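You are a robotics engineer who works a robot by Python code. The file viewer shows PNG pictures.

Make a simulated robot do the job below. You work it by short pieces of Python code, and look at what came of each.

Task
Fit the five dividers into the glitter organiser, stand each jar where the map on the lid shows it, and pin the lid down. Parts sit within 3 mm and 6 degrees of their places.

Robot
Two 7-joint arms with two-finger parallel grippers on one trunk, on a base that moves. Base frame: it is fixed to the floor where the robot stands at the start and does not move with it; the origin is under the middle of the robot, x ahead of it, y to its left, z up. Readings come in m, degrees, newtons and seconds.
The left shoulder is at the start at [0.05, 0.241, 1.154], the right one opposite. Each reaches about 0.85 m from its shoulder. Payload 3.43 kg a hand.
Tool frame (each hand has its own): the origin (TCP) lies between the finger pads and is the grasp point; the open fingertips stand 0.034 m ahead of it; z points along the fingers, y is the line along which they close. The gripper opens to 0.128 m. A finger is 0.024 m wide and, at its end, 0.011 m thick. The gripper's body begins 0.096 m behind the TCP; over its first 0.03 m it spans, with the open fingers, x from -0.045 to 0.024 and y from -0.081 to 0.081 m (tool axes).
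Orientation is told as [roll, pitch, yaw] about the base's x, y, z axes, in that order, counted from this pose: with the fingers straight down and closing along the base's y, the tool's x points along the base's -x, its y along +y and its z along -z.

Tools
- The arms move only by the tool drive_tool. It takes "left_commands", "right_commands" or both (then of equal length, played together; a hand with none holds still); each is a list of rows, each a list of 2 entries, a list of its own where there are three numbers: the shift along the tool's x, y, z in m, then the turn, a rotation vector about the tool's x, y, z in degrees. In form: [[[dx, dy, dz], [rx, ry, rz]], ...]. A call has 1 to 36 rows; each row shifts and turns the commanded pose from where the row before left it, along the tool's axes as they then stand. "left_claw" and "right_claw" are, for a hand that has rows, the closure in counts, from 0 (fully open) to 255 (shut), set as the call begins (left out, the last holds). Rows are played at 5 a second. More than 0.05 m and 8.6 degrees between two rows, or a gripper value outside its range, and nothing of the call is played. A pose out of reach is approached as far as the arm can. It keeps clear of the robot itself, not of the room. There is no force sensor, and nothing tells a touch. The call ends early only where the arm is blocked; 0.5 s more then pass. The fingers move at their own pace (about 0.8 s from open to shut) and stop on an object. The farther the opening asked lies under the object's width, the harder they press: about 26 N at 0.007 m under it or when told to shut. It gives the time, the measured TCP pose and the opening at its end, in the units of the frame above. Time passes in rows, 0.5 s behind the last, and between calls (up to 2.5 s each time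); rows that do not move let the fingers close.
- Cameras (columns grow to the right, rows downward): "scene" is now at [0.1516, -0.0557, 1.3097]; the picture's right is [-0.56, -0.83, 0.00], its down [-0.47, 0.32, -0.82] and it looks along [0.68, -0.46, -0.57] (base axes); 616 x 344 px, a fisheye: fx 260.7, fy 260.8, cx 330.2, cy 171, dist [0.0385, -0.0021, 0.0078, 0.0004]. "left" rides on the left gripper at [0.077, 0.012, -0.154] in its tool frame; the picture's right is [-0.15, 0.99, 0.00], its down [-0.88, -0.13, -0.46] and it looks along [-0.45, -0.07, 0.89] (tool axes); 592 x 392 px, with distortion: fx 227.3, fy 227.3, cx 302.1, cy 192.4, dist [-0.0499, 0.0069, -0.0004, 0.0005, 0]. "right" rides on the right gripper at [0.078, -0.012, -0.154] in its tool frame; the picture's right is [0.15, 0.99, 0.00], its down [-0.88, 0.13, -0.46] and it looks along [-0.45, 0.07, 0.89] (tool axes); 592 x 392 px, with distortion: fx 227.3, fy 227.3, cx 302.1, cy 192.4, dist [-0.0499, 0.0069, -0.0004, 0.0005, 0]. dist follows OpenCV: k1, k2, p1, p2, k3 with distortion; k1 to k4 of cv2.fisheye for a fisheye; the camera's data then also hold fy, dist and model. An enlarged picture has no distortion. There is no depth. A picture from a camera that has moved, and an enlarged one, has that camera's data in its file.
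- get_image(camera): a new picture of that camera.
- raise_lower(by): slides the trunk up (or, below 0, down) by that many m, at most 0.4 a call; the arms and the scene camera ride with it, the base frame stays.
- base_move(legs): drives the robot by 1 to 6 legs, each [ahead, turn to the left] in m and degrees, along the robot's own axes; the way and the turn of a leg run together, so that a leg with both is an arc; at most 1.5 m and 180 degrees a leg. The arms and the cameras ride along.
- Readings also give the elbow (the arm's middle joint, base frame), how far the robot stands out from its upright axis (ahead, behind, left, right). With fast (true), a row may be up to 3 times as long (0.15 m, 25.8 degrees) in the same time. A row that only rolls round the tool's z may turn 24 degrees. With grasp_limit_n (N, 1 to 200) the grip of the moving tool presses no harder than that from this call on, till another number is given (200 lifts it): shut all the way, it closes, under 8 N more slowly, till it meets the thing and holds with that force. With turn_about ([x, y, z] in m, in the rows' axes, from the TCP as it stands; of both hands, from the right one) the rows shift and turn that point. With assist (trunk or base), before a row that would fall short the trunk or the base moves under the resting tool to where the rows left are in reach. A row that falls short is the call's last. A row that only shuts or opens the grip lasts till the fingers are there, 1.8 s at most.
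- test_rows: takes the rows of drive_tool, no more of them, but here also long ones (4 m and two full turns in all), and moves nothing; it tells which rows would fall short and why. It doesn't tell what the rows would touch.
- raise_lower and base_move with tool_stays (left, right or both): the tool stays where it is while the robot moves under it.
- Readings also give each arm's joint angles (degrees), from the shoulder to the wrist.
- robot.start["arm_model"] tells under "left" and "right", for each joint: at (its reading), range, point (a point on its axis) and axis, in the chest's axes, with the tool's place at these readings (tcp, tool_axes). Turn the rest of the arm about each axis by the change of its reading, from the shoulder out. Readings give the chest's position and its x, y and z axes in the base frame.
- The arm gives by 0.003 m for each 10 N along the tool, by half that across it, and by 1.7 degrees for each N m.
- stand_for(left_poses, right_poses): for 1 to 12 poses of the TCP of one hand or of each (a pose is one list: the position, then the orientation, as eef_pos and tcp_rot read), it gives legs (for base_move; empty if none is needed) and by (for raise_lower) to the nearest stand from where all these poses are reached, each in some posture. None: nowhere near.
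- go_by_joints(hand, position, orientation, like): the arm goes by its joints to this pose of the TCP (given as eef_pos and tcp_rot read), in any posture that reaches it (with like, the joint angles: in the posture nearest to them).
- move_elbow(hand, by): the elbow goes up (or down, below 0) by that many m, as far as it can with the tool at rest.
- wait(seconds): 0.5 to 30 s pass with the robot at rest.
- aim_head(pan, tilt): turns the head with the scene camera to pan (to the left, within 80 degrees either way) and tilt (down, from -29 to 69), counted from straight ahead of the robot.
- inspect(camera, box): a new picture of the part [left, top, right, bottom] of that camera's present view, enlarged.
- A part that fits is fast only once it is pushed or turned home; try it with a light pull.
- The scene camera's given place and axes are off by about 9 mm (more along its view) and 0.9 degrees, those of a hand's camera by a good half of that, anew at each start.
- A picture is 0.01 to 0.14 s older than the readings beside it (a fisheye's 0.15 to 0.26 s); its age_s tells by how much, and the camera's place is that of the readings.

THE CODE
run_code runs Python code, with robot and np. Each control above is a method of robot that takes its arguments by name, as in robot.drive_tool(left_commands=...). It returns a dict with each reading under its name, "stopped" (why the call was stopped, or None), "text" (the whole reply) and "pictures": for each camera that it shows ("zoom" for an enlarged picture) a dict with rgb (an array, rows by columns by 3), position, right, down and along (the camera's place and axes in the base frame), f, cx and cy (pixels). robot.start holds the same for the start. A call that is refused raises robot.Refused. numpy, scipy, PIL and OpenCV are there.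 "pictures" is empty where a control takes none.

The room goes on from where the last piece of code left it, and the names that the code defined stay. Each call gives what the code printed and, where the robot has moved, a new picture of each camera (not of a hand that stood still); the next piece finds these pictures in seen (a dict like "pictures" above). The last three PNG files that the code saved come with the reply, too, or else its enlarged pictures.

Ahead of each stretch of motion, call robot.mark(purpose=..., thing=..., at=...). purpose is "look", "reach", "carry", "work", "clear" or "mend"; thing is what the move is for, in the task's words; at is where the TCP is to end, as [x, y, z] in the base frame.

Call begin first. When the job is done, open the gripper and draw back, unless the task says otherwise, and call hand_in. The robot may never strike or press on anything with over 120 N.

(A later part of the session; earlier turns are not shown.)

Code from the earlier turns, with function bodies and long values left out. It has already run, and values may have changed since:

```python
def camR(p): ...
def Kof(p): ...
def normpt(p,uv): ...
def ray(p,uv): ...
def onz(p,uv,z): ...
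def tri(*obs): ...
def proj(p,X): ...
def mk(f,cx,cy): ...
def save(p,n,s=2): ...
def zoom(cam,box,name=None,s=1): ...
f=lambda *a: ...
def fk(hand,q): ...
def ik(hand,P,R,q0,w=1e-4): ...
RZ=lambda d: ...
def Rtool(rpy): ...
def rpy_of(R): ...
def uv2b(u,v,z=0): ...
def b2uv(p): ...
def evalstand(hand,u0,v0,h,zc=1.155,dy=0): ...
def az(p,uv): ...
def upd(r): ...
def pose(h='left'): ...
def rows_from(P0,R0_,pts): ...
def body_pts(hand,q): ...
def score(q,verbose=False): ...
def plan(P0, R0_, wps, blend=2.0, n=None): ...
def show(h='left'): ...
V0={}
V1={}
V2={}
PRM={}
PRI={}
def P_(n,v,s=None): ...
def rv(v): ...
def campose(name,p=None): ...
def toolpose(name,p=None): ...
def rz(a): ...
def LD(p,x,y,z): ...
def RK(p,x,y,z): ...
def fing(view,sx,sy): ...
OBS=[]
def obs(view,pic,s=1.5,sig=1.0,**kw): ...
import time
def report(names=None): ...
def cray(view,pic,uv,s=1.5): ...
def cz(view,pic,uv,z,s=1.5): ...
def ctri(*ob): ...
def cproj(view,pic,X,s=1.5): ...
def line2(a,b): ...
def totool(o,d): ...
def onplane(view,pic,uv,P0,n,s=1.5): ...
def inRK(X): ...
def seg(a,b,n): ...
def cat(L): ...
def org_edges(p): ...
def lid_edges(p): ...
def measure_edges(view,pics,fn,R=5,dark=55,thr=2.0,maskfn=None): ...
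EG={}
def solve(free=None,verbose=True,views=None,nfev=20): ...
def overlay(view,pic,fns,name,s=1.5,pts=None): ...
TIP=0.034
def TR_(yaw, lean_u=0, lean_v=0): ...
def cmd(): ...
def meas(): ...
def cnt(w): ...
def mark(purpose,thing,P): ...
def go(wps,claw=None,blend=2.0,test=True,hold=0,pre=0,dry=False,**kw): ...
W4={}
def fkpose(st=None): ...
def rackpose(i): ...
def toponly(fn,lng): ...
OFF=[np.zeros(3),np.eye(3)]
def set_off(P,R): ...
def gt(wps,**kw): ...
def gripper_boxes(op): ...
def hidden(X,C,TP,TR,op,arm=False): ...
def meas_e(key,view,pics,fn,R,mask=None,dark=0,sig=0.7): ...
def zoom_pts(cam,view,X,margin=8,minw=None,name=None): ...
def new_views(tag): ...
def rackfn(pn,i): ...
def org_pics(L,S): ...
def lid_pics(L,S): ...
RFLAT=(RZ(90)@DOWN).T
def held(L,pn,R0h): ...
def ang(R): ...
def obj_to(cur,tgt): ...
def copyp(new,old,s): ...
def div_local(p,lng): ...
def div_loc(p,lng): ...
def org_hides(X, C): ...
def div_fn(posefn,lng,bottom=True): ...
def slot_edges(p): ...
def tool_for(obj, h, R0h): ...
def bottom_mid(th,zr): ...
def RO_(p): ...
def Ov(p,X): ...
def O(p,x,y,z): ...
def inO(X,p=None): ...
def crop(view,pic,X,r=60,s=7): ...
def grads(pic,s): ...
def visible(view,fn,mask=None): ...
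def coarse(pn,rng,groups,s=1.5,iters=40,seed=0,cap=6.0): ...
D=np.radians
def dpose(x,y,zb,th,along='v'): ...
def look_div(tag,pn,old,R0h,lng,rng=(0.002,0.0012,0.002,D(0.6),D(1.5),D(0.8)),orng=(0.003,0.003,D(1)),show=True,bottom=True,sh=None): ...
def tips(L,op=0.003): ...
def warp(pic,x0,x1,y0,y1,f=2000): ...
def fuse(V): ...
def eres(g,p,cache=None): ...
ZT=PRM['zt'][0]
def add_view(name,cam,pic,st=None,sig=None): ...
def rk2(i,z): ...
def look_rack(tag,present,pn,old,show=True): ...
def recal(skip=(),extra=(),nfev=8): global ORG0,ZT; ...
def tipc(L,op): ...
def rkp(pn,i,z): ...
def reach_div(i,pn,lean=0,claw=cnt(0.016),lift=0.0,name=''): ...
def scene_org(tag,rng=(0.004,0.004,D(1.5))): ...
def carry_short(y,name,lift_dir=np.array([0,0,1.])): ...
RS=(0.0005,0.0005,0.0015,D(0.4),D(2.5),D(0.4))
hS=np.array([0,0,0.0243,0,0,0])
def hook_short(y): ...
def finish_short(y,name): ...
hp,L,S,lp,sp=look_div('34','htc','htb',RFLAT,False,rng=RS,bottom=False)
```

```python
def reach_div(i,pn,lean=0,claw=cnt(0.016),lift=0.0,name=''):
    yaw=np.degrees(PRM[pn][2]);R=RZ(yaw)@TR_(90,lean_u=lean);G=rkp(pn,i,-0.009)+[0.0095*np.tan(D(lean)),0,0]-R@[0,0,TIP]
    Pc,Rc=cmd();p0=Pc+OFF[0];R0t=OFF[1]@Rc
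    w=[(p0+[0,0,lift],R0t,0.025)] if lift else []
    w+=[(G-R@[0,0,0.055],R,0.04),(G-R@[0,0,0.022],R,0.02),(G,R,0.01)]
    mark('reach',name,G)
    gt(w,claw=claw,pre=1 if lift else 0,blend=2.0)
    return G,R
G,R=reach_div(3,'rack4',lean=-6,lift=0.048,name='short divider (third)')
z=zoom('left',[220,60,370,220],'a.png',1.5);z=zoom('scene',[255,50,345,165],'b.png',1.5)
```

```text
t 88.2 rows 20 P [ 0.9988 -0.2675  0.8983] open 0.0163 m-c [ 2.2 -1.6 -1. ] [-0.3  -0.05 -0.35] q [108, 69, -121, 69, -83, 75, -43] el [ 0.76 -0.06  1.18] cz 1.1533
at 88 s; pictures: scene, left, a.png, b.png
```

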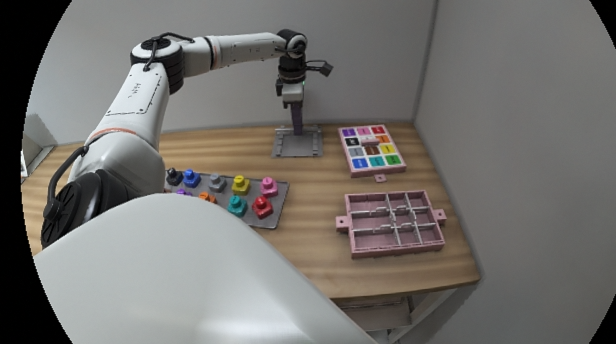

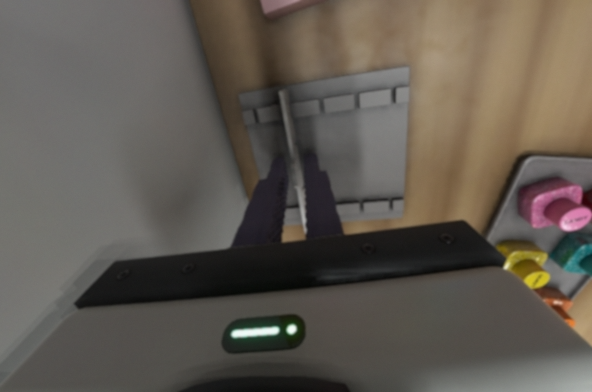

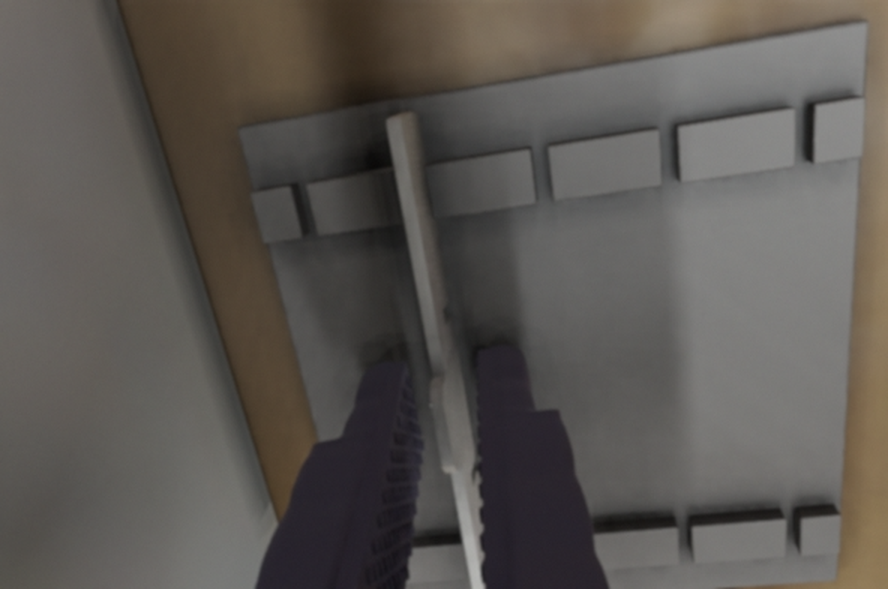

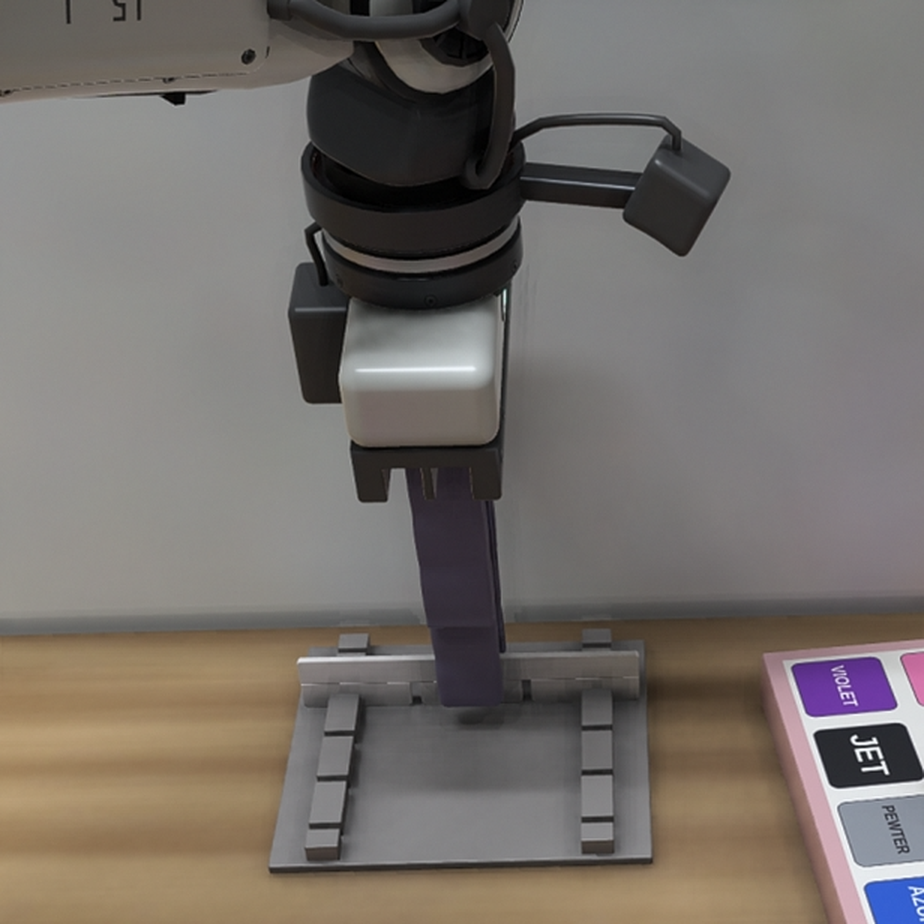

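```python
S,sp=scene_org('35')
Pc,Rc=cmd();up=-Rc[:,2]
mark('carry','short divider (third) into the organiser',tool_for(dpose(0,0.044,0.0042,0,'u'),hS,RFLAT)[0])
go([(Pc+up*0.016,Rc,0.007)],claw=255,pre=1,blend=1.0)
z=zoom('scene',[262,100,334,165],'b.png',1.5)
```

```text
org [ 0.6728 -0.4724  0.0104] moved [-0.2   0.01  0.02]
t 90.1 rows 5 P [ 0.9953 -0.2665  0.9126] open 0.0023 m-c [ 0.4 -0.6 -2.6] [-0.3  -0.05 -0.35] q [110, 70, -120, 70, -84, 78, -42] el [ 0.75 -0.06  1.19] cz 1.1533
at 90 s; pictures: scene, left, b.png
```

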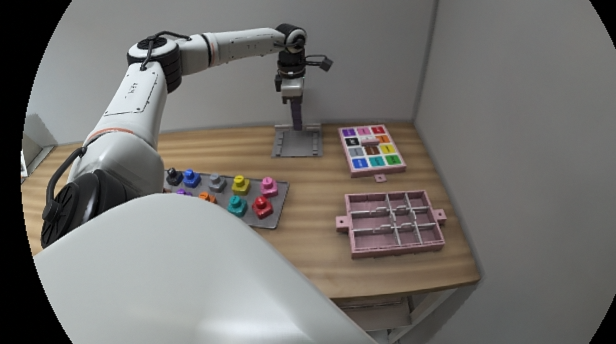

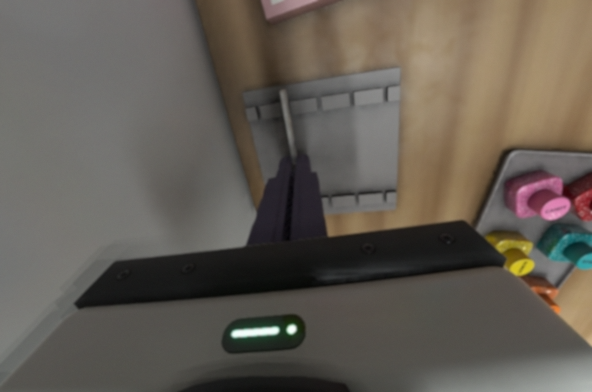

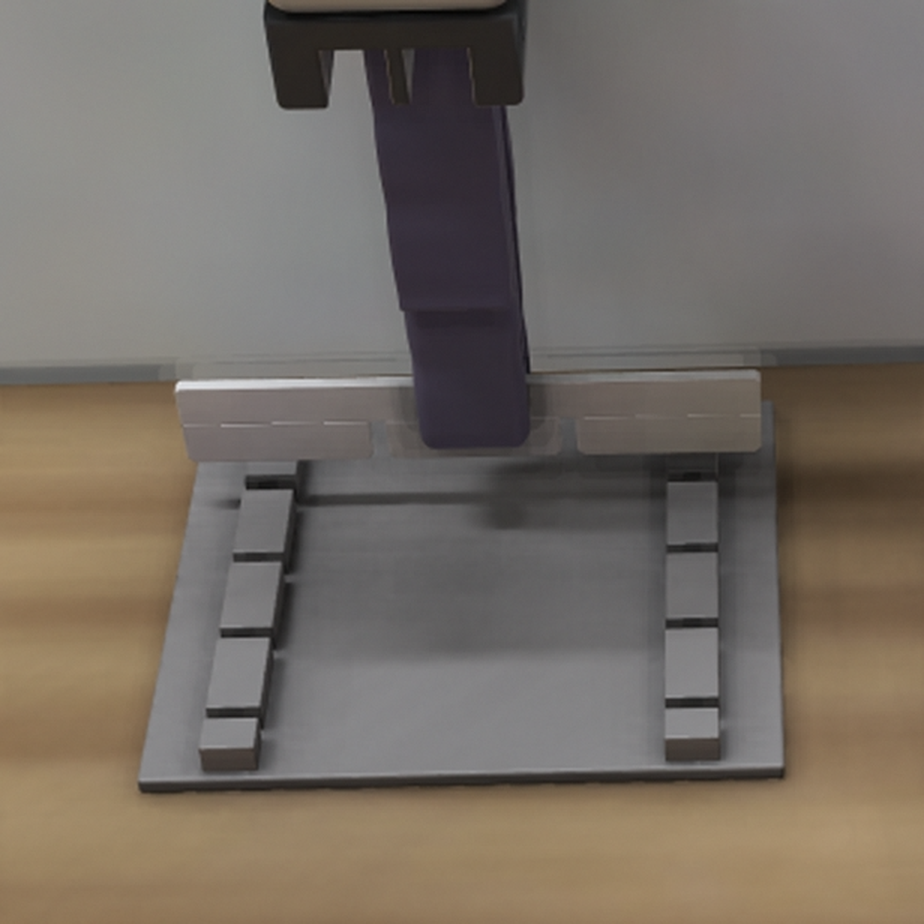

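```python
Pc,Rc=cmd();p0=Pc+OFF[0];R0t=OFF[1]@Rc
hov=tool_for(dpose(-0.0007,0.044,0.0385,-2.6,'u'),hS,RFLAT)
gt([(p0+up*0.042+[-0.01,0,0],R0t,0.03),(hov[0]+[0.008,0.006,0.026],hov[1],0.04),hov+(0.012,)],blend=2,hold=2)
hp,L,S,lp,sp=look_div('36','hua',hS,RFLAT,False,rng=(0.003,0.0006,0.003,D(0.4),D(2),D(0.5)))
```

```text
t 94.1 rows 19 P [ 0.6735 -0.4286  0.935 ] open 0.0022 m-c [ 0.2 -0.4 -0.7] [-0.2   0.15 -0.07] q [113, 54, -115, 116, -77, 78, -71] el [ 0.76 -0.14  1.23] cz 1.154
('L36', 'l') 0 med None out 0 | ('S36', 'l') 3 med 0.08 out 0 | ('L36', 'o') 152 med 0.17 out 1 | ('S36', 'o') 162 med 0.09 out 1 | ('L36', 'h') 24 med 0.42 out 5 | ('S36', 'h') 38 med 0.23 out 0 | 
org [ 0.6725 -0.4726  0.0105] moved [-0.34 -0.24  0.01] tilt [-0.14  0.    0.02] in hand [-1.22 -0.13 24.25] [ 0.17 -1.16 -0.12]
divider top in org [ 1.52 44.1  60.57] [-1.6  -0.29  0.14] bottom ends [[67.89, 44.15, 36.76], [-66.06, 43.83, 40.5]]
tool-cmd [ 0.26 -0.06  0.21] [-0.22  0.23 -0.15] fk-cmd [ 0.51  0.14 -0.07] [-0.21  0.28 -0.17]
at 94 s; pictures: scene, left, a.png, b.png
```

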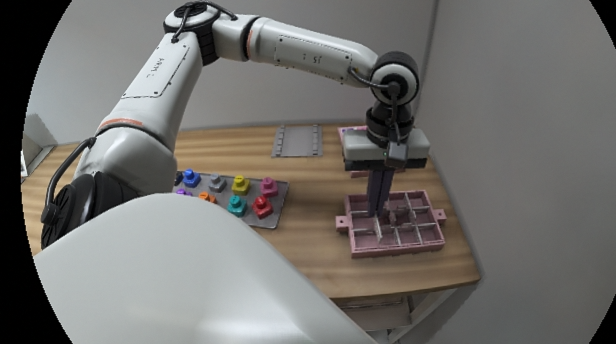

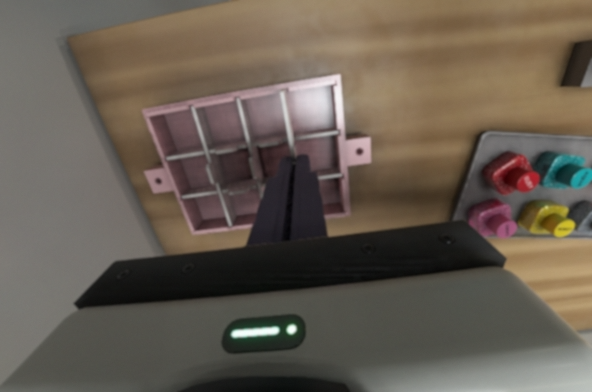

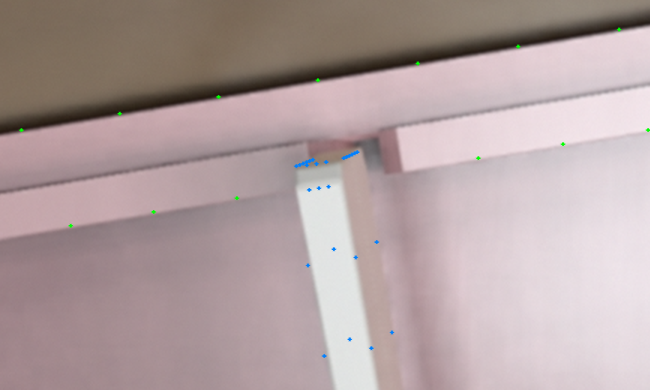

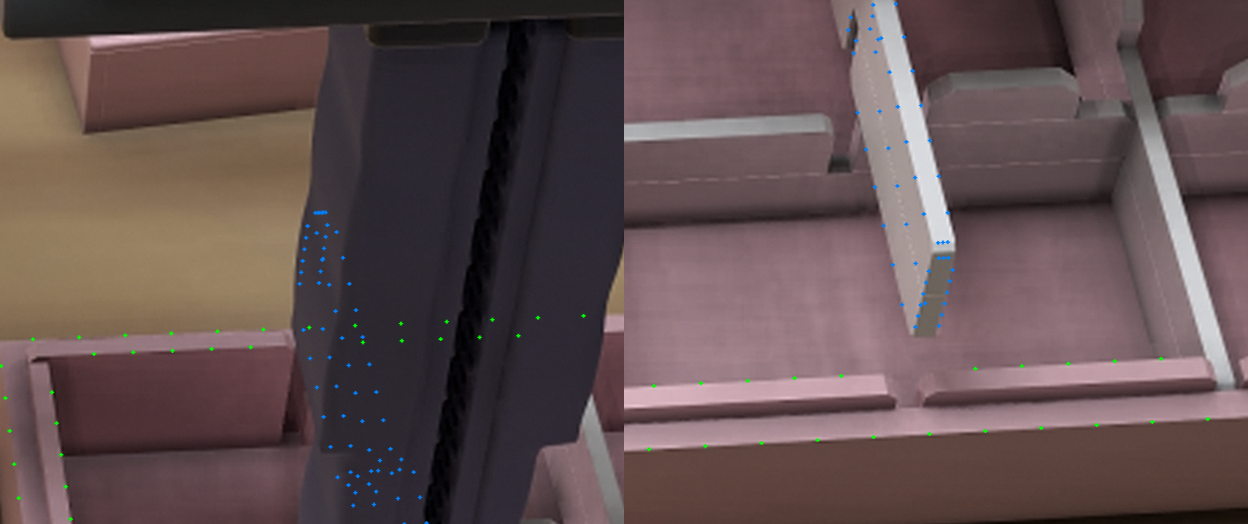

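```python
PRI['hua']=(np.array([0,0,0.0243,0,D(-0.2),0]),np.array([0.002,0.0003,0.001,D(0.3),D(0.25),D(0.3)]))
HF=div_fn(hp,False)
for R_ in (3,2):
    meas_e((L,'h'),L,lp,HF,R_+1);meas_e((S,'h'),S,sp,HF,R_)
    solve(free=['hua','org','view_'+L,'view_'+S],views=[L,S],verbose=R_==2)
P,R=hp(PRM);print(PRM['hua']*([1000]*3+[57.3]*3),[np.round(inO(P+R@[0,s*0.067,-0.022])*1000,2) for s in (1,-1)])
hook_short(0.044)
hp,L,S,lp,sp=look_div('37','hub','hua',RFLAT,False,rng=(0.0005,0.0005,0.001,D(0.4),D(0.7),D(0.4)),sh=[0.002,0.0003,0.001,D(0.3),D(0.5),D(0.3)])
```

```text
('L36', 'l') 0 med None out 0 | ('S36', 'l') 3 med 0.08 out 0 | ('L36', 'o') 152 med 0.17 out 1 | ('S36', 'o') 162 med 0.09 out 1 | ('L36', 'h') 24 med 0.45 out 5 | ('S36', 'h') 38 med 0.35 out 0 | 
[-1.2093 -0.1946 24.7683  0.0817 -0.5568 -0.0441] [array([67.59, 44.02, 35.51]), array([-66.31,  43.88,  40.62])]
t 95.6 rows 7 P [ 0.6737 -0.4279  0.9236] open 0.0022 m-c [0.2 0.4 1.2] [-0.4  -0.25 -0.  ] q [112, 53, -115, 116, -79, 77, -71] el [ 0.76 -0.15  1.22] cz 1.154
('L37', 'l') 0 med None out 0 | ('S37', 'l') 6 med 0.28 out 0 | ('L37', 'o') 153 med 0.18 out 0 | ('S37', 'o') 162 med 0.11 out 0 | ('L37', 'h') 24 med 0.26 out 3 | ('S37', 'h') 40 med 0.25 out 3 | 
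org [ 0.6726 -0.4722  0.0104] moved [ 0.15  0.4  -0.  ] tilt [-0.07  0.04  0.  ] in hand [-1.11 -0.16 24.33] [ 0.07 -0.53 -0.02]
divider top in org [ 1.43 43.76 47.5 ] [-2.27 -0.24  0.06] bottom ends [[67.5, 43.73, 22.91], [-66.39, 43.6, 28.23]]
tool-cmd [0.25 0.1  0.54] [-0.43 -0.14 -0.06] fk-cmd [0.7  0.12 0.17] [-0.39 -0.1  -0.02]
at 96 s; pictures: scene, left, a.png, b.png
```

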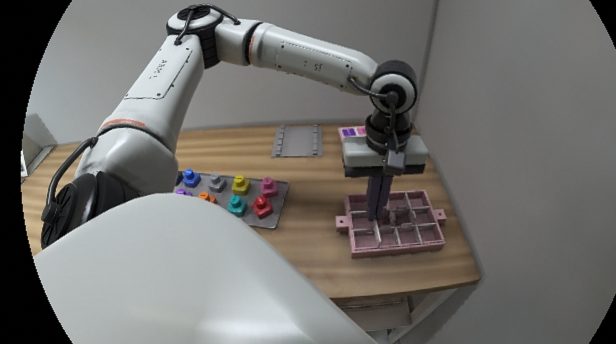

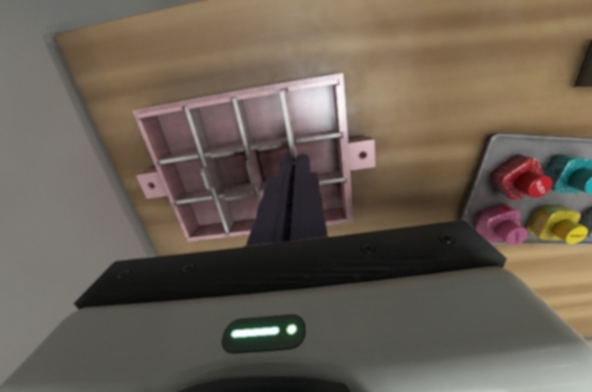

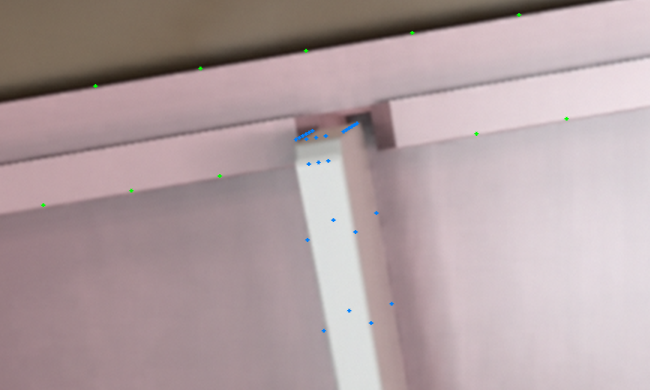

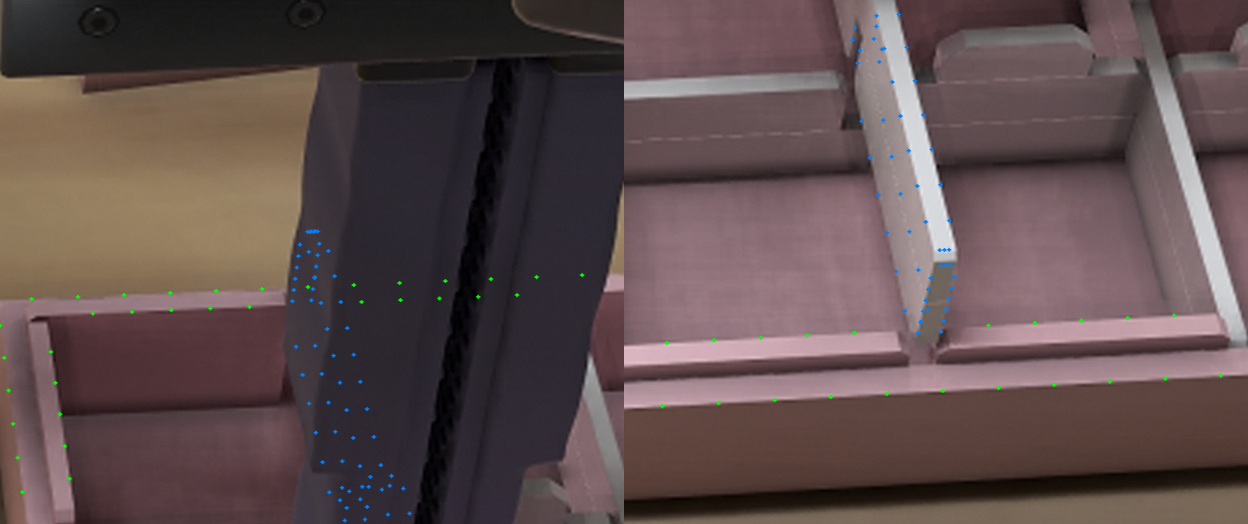

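```python
cur=hp(PRM);y=0.044
w1=obj_to(cur,dpose(0.0004,y,0.0208,0,'u'));w2=obj_to(cur,dpose(0.0001,y,0.0175,0,'u'));w3=obj_to(cur,dpose(0.0,y,0.012,0,'u'))
go([w1+(0.0025,1.4),w2+(0.004,),w3+(0.004,)],blend=0.6,hold=2)
hp,L,S,lp,sp=look_div('38','huc','hub',RFLAT,False,rng=(0.0005,0.0005,0.001,D(0.4),D(4),D(0.4)),sh=[0.002,0.0003,0.001,D(0.3),D(2),D(0.3)])
P,R=hp(PRM);zs=[inO(P+R@[0,s*0.067,-0.022])[2] for s in (1,-1)]
if max(zs)<0.0142 and abs(zs[0]-zs[1])<0.0025:
    Pc,Rc=cmd();d=np.mean(zs)-0.0042
    mark('work','short divider (third): press home',Pc-[0,0,d])
    go([(Pc-[0,0,d],Rc,0.005),(Pc-[0,0,d+0.003],Rc,0.003)],blend=0.6,hold=2)
    hp,L,S,lp,sp=look_div('39','hud','hub',RFLAT,False,rng=(0.0005,0.0005,0.001,D(0.4),D(1.5),D(0.4)),bottom=False,sh=[0.002,0.0003,0.001,D(0.3),D(1),D(0.3)])
```

```text
t 97.1 rows 7 P [ 0.6721 -0.4276  0.9081] open 0.0022 m-c [ 1.   0.6 -0.8] [-0.3   0.03 -0.06] q [110, 52, -116, 117, -83, 76, -68] el [ 0.77 -0.15  1.22] cz 1.154
('L38', 'l') 0 med None out 0 | ('S38', 'l') 12 med 0.33 out 0 | ('L38', 'o') 128 med 0.18 out 0 | ('S38', 'o') 145 med 0.11 out 0 | ('L38', 'h') 24 med 0.33 out 3 | ('S38', 'h') 28 med 0.26 out 1 | 
org [ 0.6729 -0.4722  0.01  ] moved [ 0.28 -0.03 -0.03] tilt [-0.24 -0.    0.02] in hand [-1.19 -0.13 24.44] [ 0.21 -1.17 -0.06]
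divider top in org [ 0.69 44.18 33.57] [ 0.51 -0.01  0.14] bottom ends [[67.88, 44.34, 12.22], [-66.11, 44.01, 11.02]]
tool-cmd [1.23 0.19 0.07] [-0.3   0.02 -0.01] fk-cmd [ 1.31  0.33 -0.46] [-0.25  0.01 -0.01]
t 98.4 rows 6 P [ 0.6713 -0.4289  0.9007] open 0.0022 m-c [ 0.3 -0.7  2.2] [-0.59 -0.47  0.04] q [110, 52, -117, 118, -84, 75, -67] el [ 0.77 -0.15  1.21] cz 1.1541
('L39', 'l') 0 med None out 0 | ('S39', 'l') 15 med 0.27 out 0 | ('L39', 'o') 123 med 0.36 out 0 | ('S39', 'o') 145 med 0.07 out 0 | ('L39', 'h') 24 med 0.36 out 3 | ('S39', 'h') 16 med 0.42 out 0 | 
org [ 0.6732 -0.4727  0.0111] moved [ 0.27 -0.41  0.06] tilt [-0.26 -0.01  0.  ] in hand [-1.15 -0.07 24.04] [ 0.04 -0.71 -0.05]
divider top in org [-0.07 44.44 26.39] [ 0.49 -0.14  0.04] bottom ends [[67.12, 44.42, 5.02], [-66.88, 44.34, 3.86]]
tool-cmd [0.51 0.09 2.82] [-0.61 -0.46 -0.04] fk-cmd [ 0.58 -0.08  3.05] [-0.59 -0.48 -0.13]
at 98 s; pictures: scene, left, a.png, b.png
```

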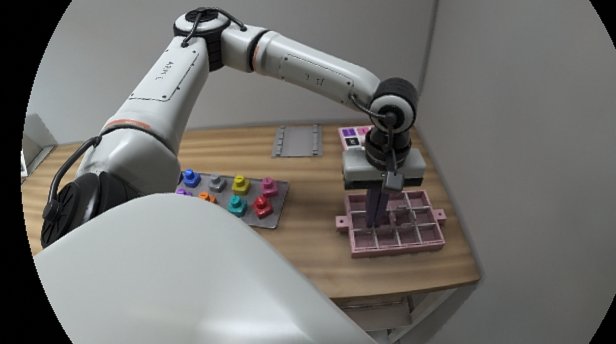

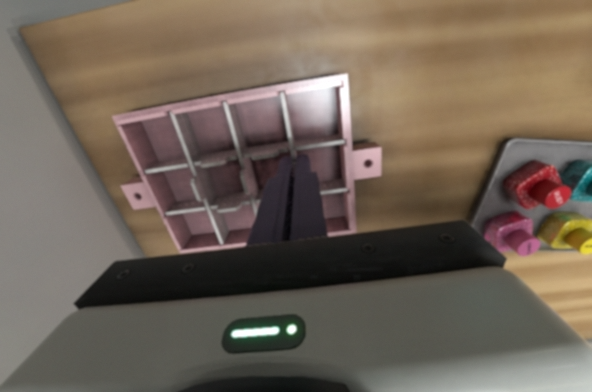

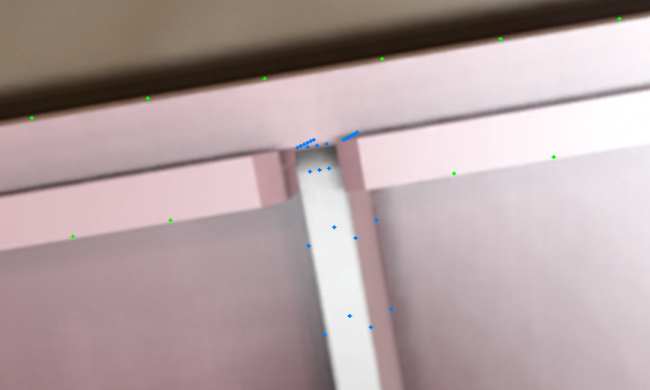

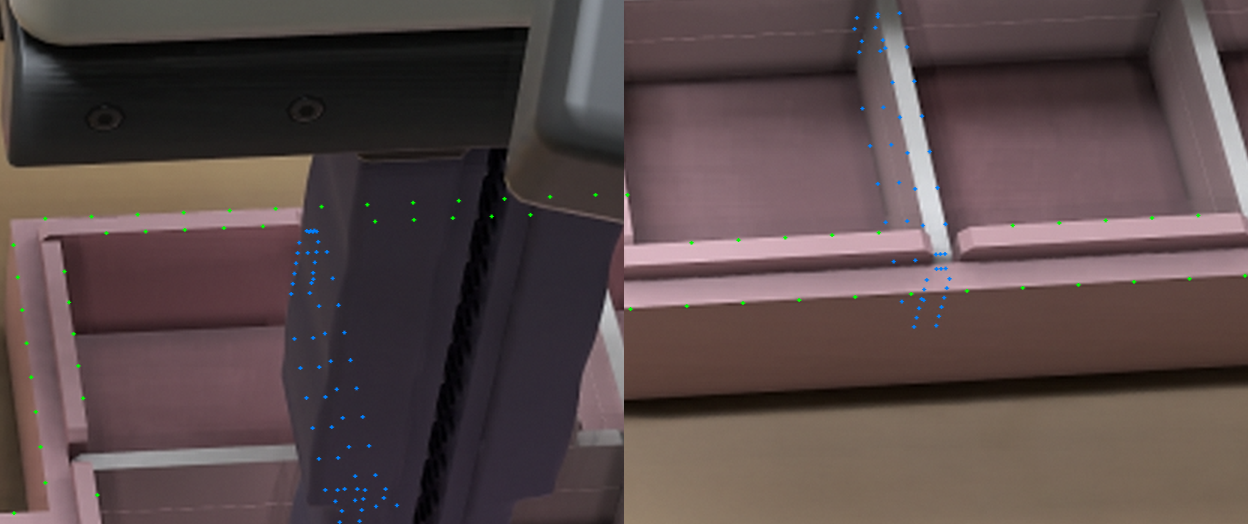

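```python
J39=zoom('left',[470,130,592,270],'a.png',1.5)
JS39=zoom('scene',[222,165,292,228],'b.png',1.5)
save(V1['trayL'],'c.png',1.5)
caps0=dict(JADE=(135,353),PEARL=(156,409),JET=(286,339),COCOA=(274,410),AZURE=(395,329),VIOLET=(409,399),PEWTER=(542,321),AMBER=(542,388),LEMON=(662,313),AQUA=(696,376),CANDY=(787,301),RUBY=(805,359),P1=(618,512),P2=(724,494))
caps1=dict(PEWTER=(224,112),LEMON=(464,140),CANDY=(724,160),AMBER=(137,272),AQUA=(448,303),RUBY=(682,313),P1=(94,610),P2=(319,622))
for k in caps1: 
    X,e=ctri(('S1',V0['tray'],caps0[k]),('S2',V1['trayR'],caps1[k]));print(k,X,round((X[2]-ZT)*1000,1),np.round(e,1))
```

```text
PEWTER [ 0.7976 -0.0734  0.8923] 41.2 [0.1 0.1]
LEMON [ 0.7874 -0.138   0.8911] 39.9 [0.3 0.3]
CANDY [ 0.7774 -0.2069  0.892 ] 40.9 [0.2 0.2]
AMBER [ 0.7354 -0.0632  0.8934] 42.2 [0.2 0.2]
AQUA [ 0.7252 -0.1409  0.8915] 40.4 [0.1 0.1]
RUBY [ 0.7195 -0.1984  0.8936] 42.5 [0.3 0.3]
P1 [ 0.6232 -0.079   0.9018] 50.7 [0.1 0.1]
P2 [ 0.6192 -0.1269  0.9028] 51.6 [0.3 0.3]
at 98 s; pictures: a.png, b.png, c.png
```

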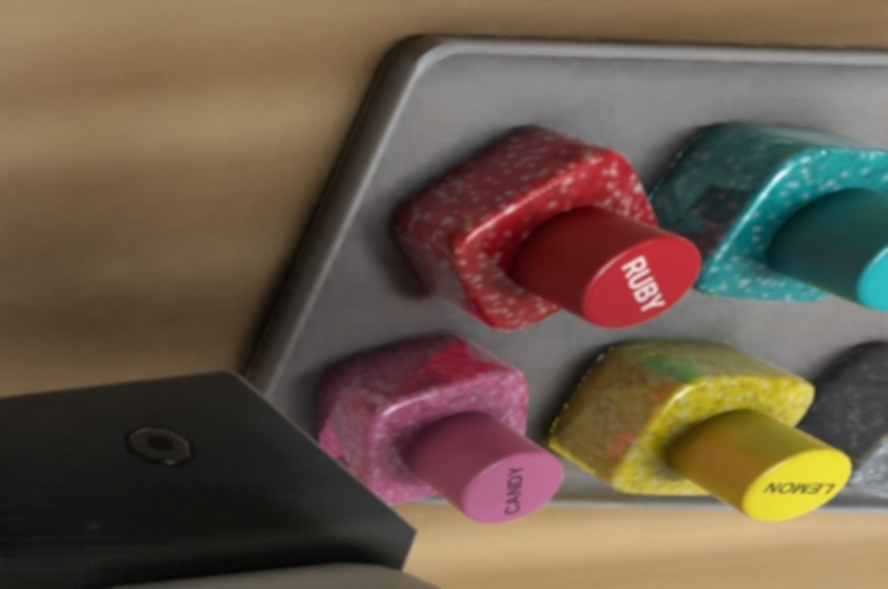

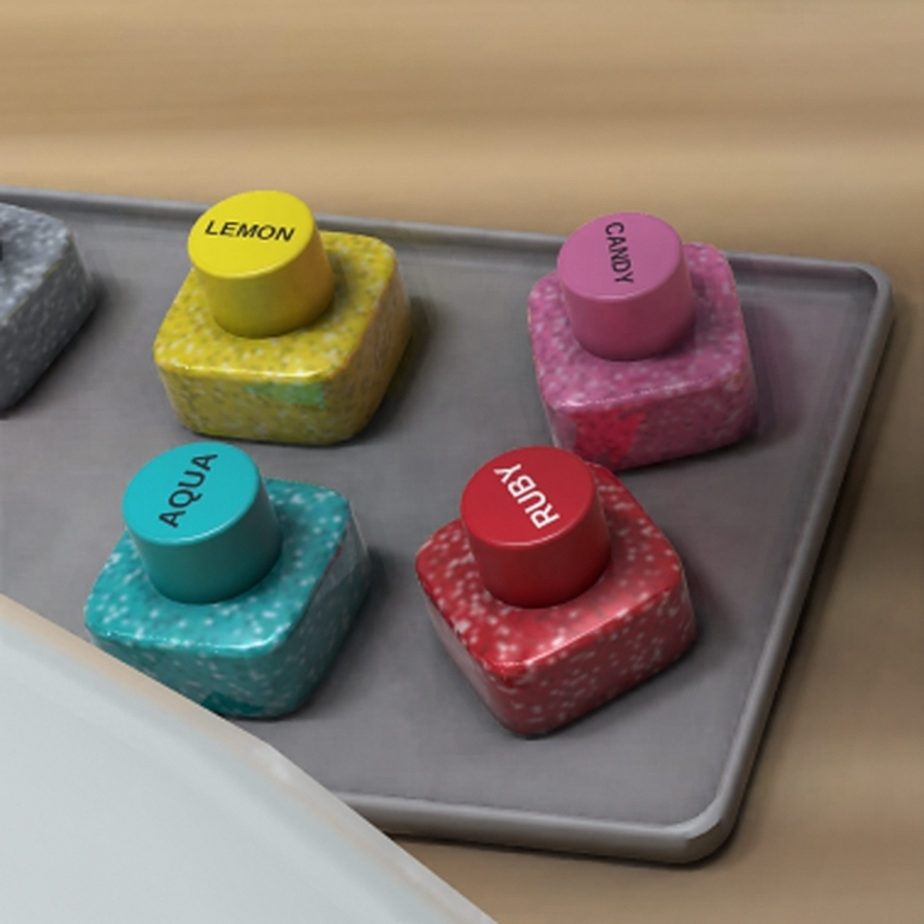

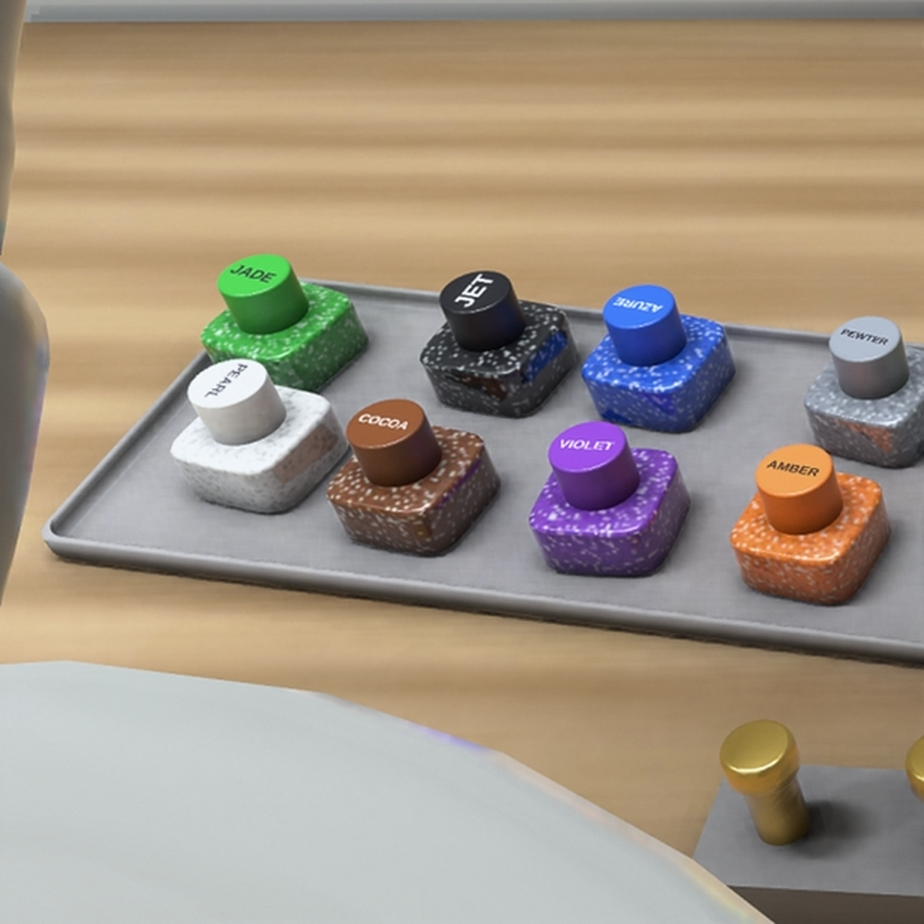

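```python
P_('jg',[0.0185,0.007,0.022,0.002,0.011,0.038],[0.002,0.002,0.003,0.001,0.001,0.003]);P_('ztr',[0.003],[0.001])
_A=np.radians(np.arange(0,360,15));_K=np.arange(4)*np.pi/2
def jar_local(g,d):
    hs,r,hb,rf,rc,ht=g
    # outline points of the body: flats and corners
    s=np.array([-0.9,-0.55,-0.2,0.2,0.55,0.9])*(hs-r);ca=np.radians([22.5,45,67.5])
    n=np.vstack([np.tile([1.,0],(6,1)),np.c_[np.cos(ca),np.sin(ca)]]);c=np.vstack([np.c_[np.full(6,hs-r),s],np.tile([hs-r,hs-r],(3,1))])
    N=[];Cc=[]
    for k in _K:
        M=np.array([[np.cos(k),np.sin(k)],[-np.sin(k),np.cos(k)]]);N.append(n@M);Cc.append(c@M)
    N=np.vstack(N);Cc=np.vstack(Cc);nd=N@d[:2];phi=np.arctan2(-nd,d[2])
    z=np.where(phi>0,hb-rf,rf)+rf*np.sin(phi)
    B=np.c_[Cc+N*(r-rf+rf*np.cos(phi))[:,None],z];TB=np.c_[-N[:,1],N[:,0],np.zeros(len(N))]
    Cp=np.c_[(rc-0.0002)*np.cos(_A),(rc-0.0002)*np.sin(_A),np.full(len(_A),ht-0.0002)];TC=np.c_[-np.sin(_A),np.cos(_A),0*_A]
    e=np.array([-d[1],d[0]]);e/=np.linalg.norm(e)+1e-9;V=[];
    for sg in (1,-1):
        for zz in (0.3,0.7): V.append([*(sg*e*rc),hb+(ht-hb)*zz])
        for zz in (0.3,0.5,0.7): V.append([*(np.sign(sg*e)*(hs-r)+sg*e*r),hb*zz])
    return np.vstack([B,Cp,V]),np.vstack([TB,TC,np.tile([0,0,1.],(10,1))]),nd
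def seg_hits_cyl(X,C,P,rad,z0,z1):
    d=C-X
    for z in np.linspace(max(z0,X[2]-P[2]+0.0007),z1,8):
        if z>z1: break
        q=X+d*(P[2]+z-X[2])/d[2]
        if np.hypot(*(q-P)[:2])<rad: return True
    return False
def jar_fn(view,posefn,others=(),inorg=False):
    C=campose(view)[0]
    def fn(p):
        P,R=posefn(p);d=R.T@(C-P-R@[0,0,0.015]);d/=np.linalg.norm(d)
        X,T,_=jar_local(p['jg'],d);return P+X@R.T,T@R.T
    def mask(i,X,C_):
        P,R=posefn(PRM);g=PRM['jg'];d=R.T@(C-P);d/=np.linalg.norm(d)
        if i<36 and seg_hits_cyl(X,C,P,g[4]+0.001,g[2],g[5]): return False
        if i>=60 and np.hypot(*d[:2])<0.2: return False
        for Q in others:
            if seg_hits_cyl(X,C,Q,g[4]+0.001,g[2],g[5]) or seg_hits_cyl(X,C,Q,g[0]+0.003,0,g[2]): return False
        if inorg and inO(X)[2]<0.024: return False
        return True
    fn.mask=mask;return fn
def traypose(n): return lambda p:(np.array([p['J_'+n][0],p['J_'+n][1],p['zt'][0]+p['ztr'][0]]),rz(p['J_'+n][2]))
# label direction: two points along each name (start, end), and cap centres
lab=dict(JADE=('L',(256,275),(231,270),(275,279)),JET=('L',(475,292),(463,305),(487,277)),AZURE=('L',(638,307),(662,309),(615,302)),VIOLET=('L',(587,446),(560,446),(614,447)),COCOA=('L',(385,423),(359,418),(408,428)),PEARL=('L',(225,383),(240,365),(207,397)),
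 PEWTER=('R',(224,112),(196,108),(251,118)),LEMON=('R',(464,140),(433,137),(494,142)),CANDY=('R',(724,160),(718,139),(729,181)),AMBER=('R',(137,272),(106,267),(168,278)),AQUA=('R',(448,303),(437,326),(455,281)),RUBY=('R',(682,313),(700,330),(663,296)))
for n,(w,c,a,b) in lab.items():
    pic=V1['tray'+w];X=cz('S2',pic,c,ZT+0.041);d=cz('S2',pic,b,ZT+0.041)-cz('S2',pic,a,ZT+0.041)
    PRM.pop('J_'+n,None);P_('J_'+n,[X[0],X[1],(np.arctan2(d[1],d[0])+np.pi/2+np.pi)%(2*np.pi)-np.pi]);print(n,X[:2],round(np.degrees(PRM['J_'+n][2])),cz('S1',V0['tray'],caps0[n],ZT+0.041)[:2])
JN=list(lab)
JV={'S1':[V0['trayL'],V0['trayR']],'S2':[V1['trayL'],V1['trayR']],'S39':[JS39],'L39':[J39],'L4':[W4['jars']],'S3':[V2['trayR']]}
JSEE={'S1':JN,'S2':JN,'S39':['RUBY','CANDY','LEMON','AQUA'],'L39':['RUBY','CANDY','LEMON'],'L4':['RUBY','CANDY','AQUA'],'S3':['RUBY','CANDY','LEMON','AQUA','PEWTER']}
JF={}
for v in JV:
    for n in JSEE[v]: JF[v,n]=jar_fn(v,traypose(n),[traypose(m)(PRM)[0] for m in JN if m!=n and np.linalg.norm(PRM['J_'+m][:2]-PRM['J_'+n][:2])<0.1])
t0=time.time()
for R_ in (6,4,3,2):
    for (v,n),fn in JF.items(): meas_e((v,'J',n),v,JV[v],fn,R_)
    keep=EG;EG={k:g for k,g in keep.items() if k[1]=='J'};OB_=OBS;OBS=[]
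    solve(free=['jg','ztr']+['J_'+n for n in JN],verbose=False,nfev=6);EG=keep;OBS=OB_
print(time.time()-t0);report(['jg','ztr'])
for n in JN: print(n,PRM['J_'+n][:2],round(np.degrees(PRM['J_'+n][2]),1))
overlay('S39',JS39,[JF['S39',n] for n in JSEE['S39']],'a.png');overlay('S2',V1['trayL'],[JF['S2',n] for n in JN],'b.png');overlay('L39',J39,[JF['L39',n] for n in JSEE['L39']],'c.png');
```

```text
JADE [0.8315 0.1349] -17 [0.8312 0.1358]
JET [0.8217 0.0594] 78 [0.8212 0.0598]
AZURE [0.8134 0.0037] 167 [0.8137 0.0036]
VIOLET [0.747  0.0018] -2 [0.748  0.0021]
COCOA [0.758  0.0665] -16 [0.7586 0.0669]
PEARL [0.7771 0.123 ] -105 [0.7768 0.1229]
PEWTER [ 0.7977 -0.0734] -16 [ 0.798  -0.0734]
LEMON [ 0.7856 -0.1384] -8 [ 0.7864 -0.1376]
CANDY [ 0.777 -0.207] -79 [ 0.7776 -0.2068]
AMBER [ 0.7364 -0.0628] -14 [ 0.7374 -0.0633]
AQUA [ 0.7247 -0.141 ] 80 [ 0.7243 -0.1407]
RUBY [ 0.7206 -0.1984] 129 [ 0.722  -0.1991]
33.87524604797363
jg [0.0191 0.0088 0.0204 0.0009 0.0114 0.0388] +- [0.     0.0001 0.0003 0.0002 0.     0.0001]
ztr [0.0011] +- [0.0001]
JADE [0.8331 0.1365] -22.6
JET [0.8234 0.06  ] 75.1
AZURE [0.8153 0.004 ] 164.3
VIOLET [0.7483 0.0023] -3.6
COCOA [0.7593 0.0671] -14.3
PEARL [0.7786 0.1231] -107.2
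PEWTER [ 0.7981 -0.0732] -19.0
LEMON [ 0.7872 -0.138 ] -10.0
CANDY [ 0.7783 -0.207 ] -77.6
AMBER [ 0.7371 -0.0626] -13.3
AQUA [ 0.7253 -0.1407] 77.5
RUBY [ 0.7217 -0.1985] 126.1
at 98 s; pictures: a.png, b.png, c.png
```

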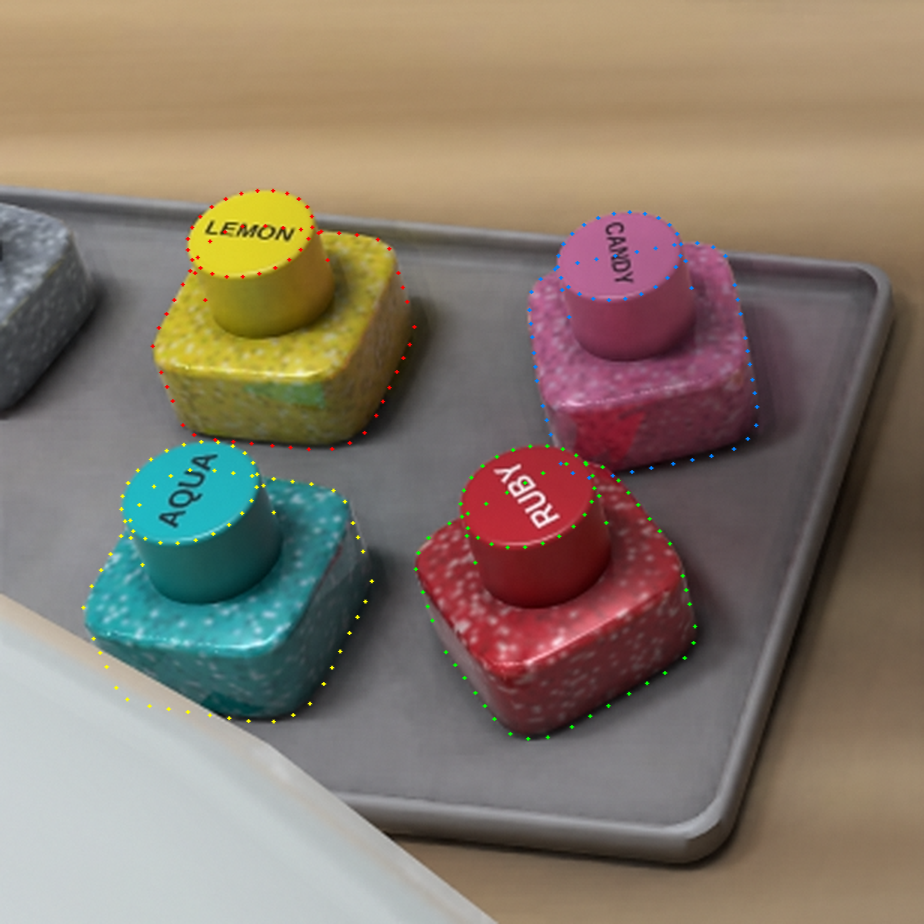

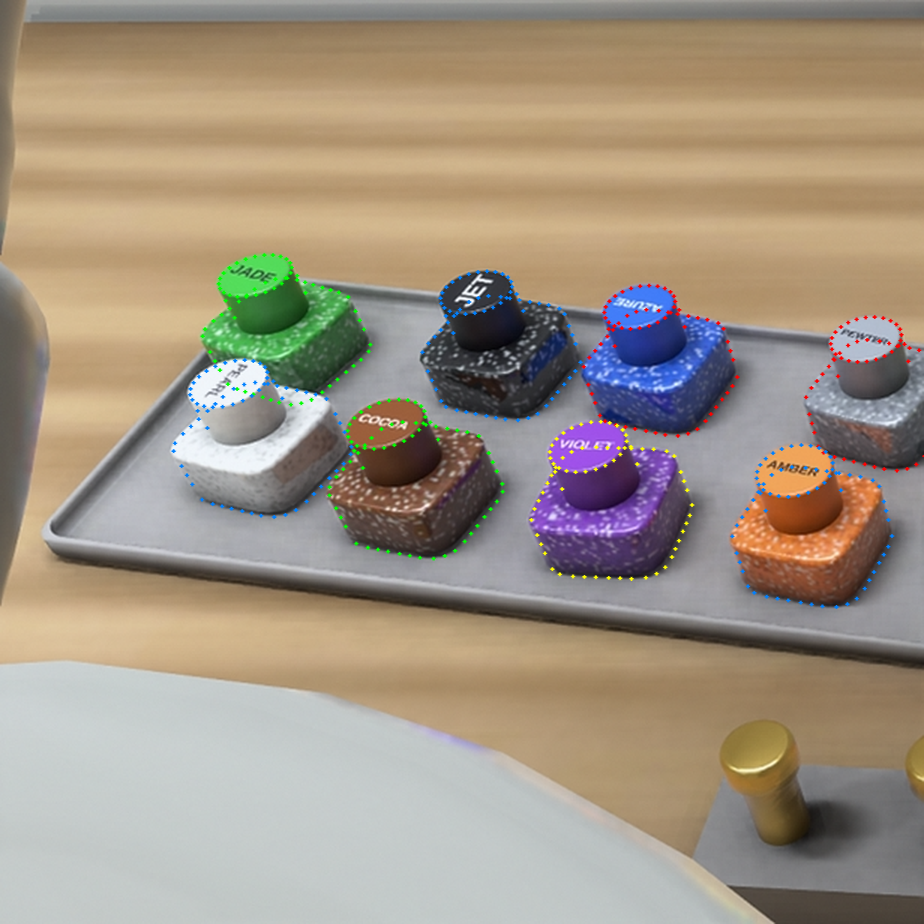

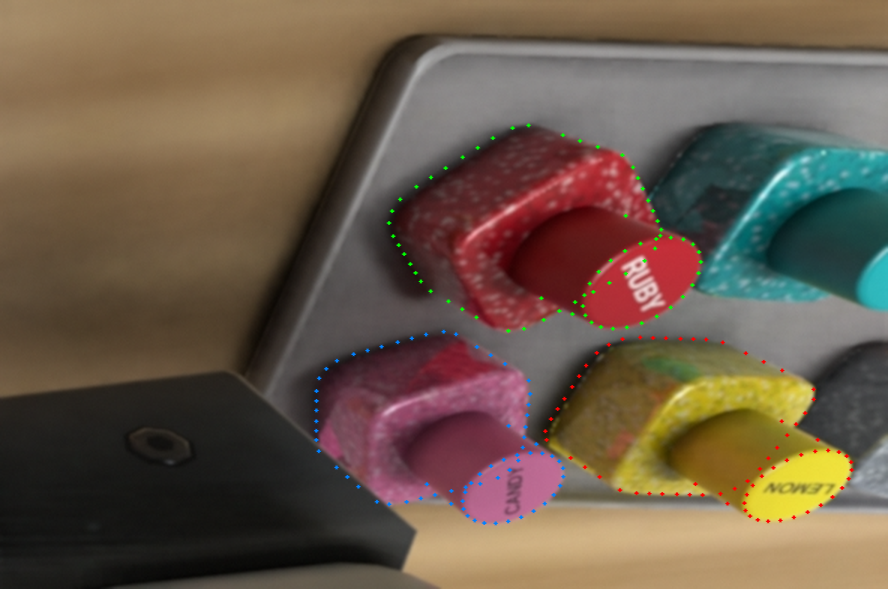

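```python
MAP=[['RUBY','AMBER','LEMON','JADE'],['CANDY','PEARL','COCOA','AQUA'],['VIOLET','JET','PEWTER','AZURE']]
CELL={n:(0.044*(1-r),0.066-0.044*c) for r,row in enumerate(MAP) for c,n in enumerate(row)}
CAPZ=PRM['ztr'][0]+PRM['jg'][5];DEPTH=0.0056
PSI=dict(LEMON=25,JADE=20,AMBER=45,CANDY=60,AQUA=118,COCOA=45,PEARL=60,AZURE=188,RUBY=90,JET=70,PEWTER=40,VIOLET=75)
OFF[0]=np.array([0.0004,0.0,0.0001]);OFF[1]=rv(D([-0.18,0.05,-0.15]))
def yaw_of(R): return np.degrees(np.arctan2(-R[1,0],-R[0,0]))
def via(P0,psi0,P1,psi1,v=0.04):
    # split long turns so that they go the intended way round
    n=max(1,int(np.ceil(abs(psi1-psi0)/100)));return [(P0+(P1-P0)*k/n,TR_(psi0+(psi1-psi0)*k/n),v,8.3) for k in range(1,n+1)]
NOW={'psi':0.6}
def reach_jar(n,lift=0.03,claw=cnt(0.035),dry=False):
    G=np.array([*PRM['J_'+n][:2],ZT+CAPZ-DEPTH+TIP]);R=TR_(PSI[n])
    Pc,Rc=cmd();p0=Pc+OFF[0];R0t=OFF[1]@Rc;top=p0+[0,0,lift]
    w=[(top,R0t,0.02)]+via(top,NOW['psi'],G+[0,0,0.034],PSI[n])+[(G+[0,0,0.012],R,0.016),(G,R,0.008)]
    if not dry: mark('reach','jar '+n,G)
    gt(w,claw=claw,pre=1,blend=2.0,hold=1,dry=dry)
    if not dry: NOW['psi']=PSI[n]
    return G
Pc,Rc=cmd()
mark('clear','short divider (third)',Pc+[0,0,0.028])
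go([(Pc+[0,0,0.028],Rc,0.02)],claw=cnt(0.014),pre=1,blend=0.6)
def reach_jar0(n):
    G=np.array([*PRM['J_'+n][:2],ZT+CAPZ-DEPTH+TIP]);R=TR_(PSI[n]);Pc,Rc=cmd();p0=Pc+OFF[0];top=p0+[0,0,0.022]
    mark('reach','jar '+n,G)
    gt([(top,OFF[1]@Rc,0.025)]+via(top,NOW['psi'],G+[0,0,0.034],PSI[n])+[(G+[0,0,0.012],R,0.016),(G,R,0.008)],claw=cnt(0.035),blend=2.0,hold=1);NOW['psi']=PSI[n]
reach_jar0('LEMON')
a=zoom('left',[230,100,370,210],'a.png',1.5);b=zoom('scene',[205,150,280,215],'b.png',1.5);c=zoom('scene',[330,172,455,272],'c.png',1.5)
```

```text
t 99.8 rows 3 P [ 0.671  -0.4291  0.9267] open 0.0142 m-c [-0.1 -0.9  0.2] [ 0.   -0.07 -0.06] q [112, 52, -115, 117, -80, 78, -68] el [ 0.76 -0.15  1.22] cz 1.154
t 102.9 rows 15 P [ 0.7892 -0.1392  0.9178] open 0.0352 m-c [ 2.4 -1.2 -1.5] [ 0.    0.13 -0.15] q [110, 113, -103, 122, -94, 98, -95] el [0.62 0.11 1.11] cz 1.1524
at 103 s; pictures: scene, left, a.png, b.png, c.png
```

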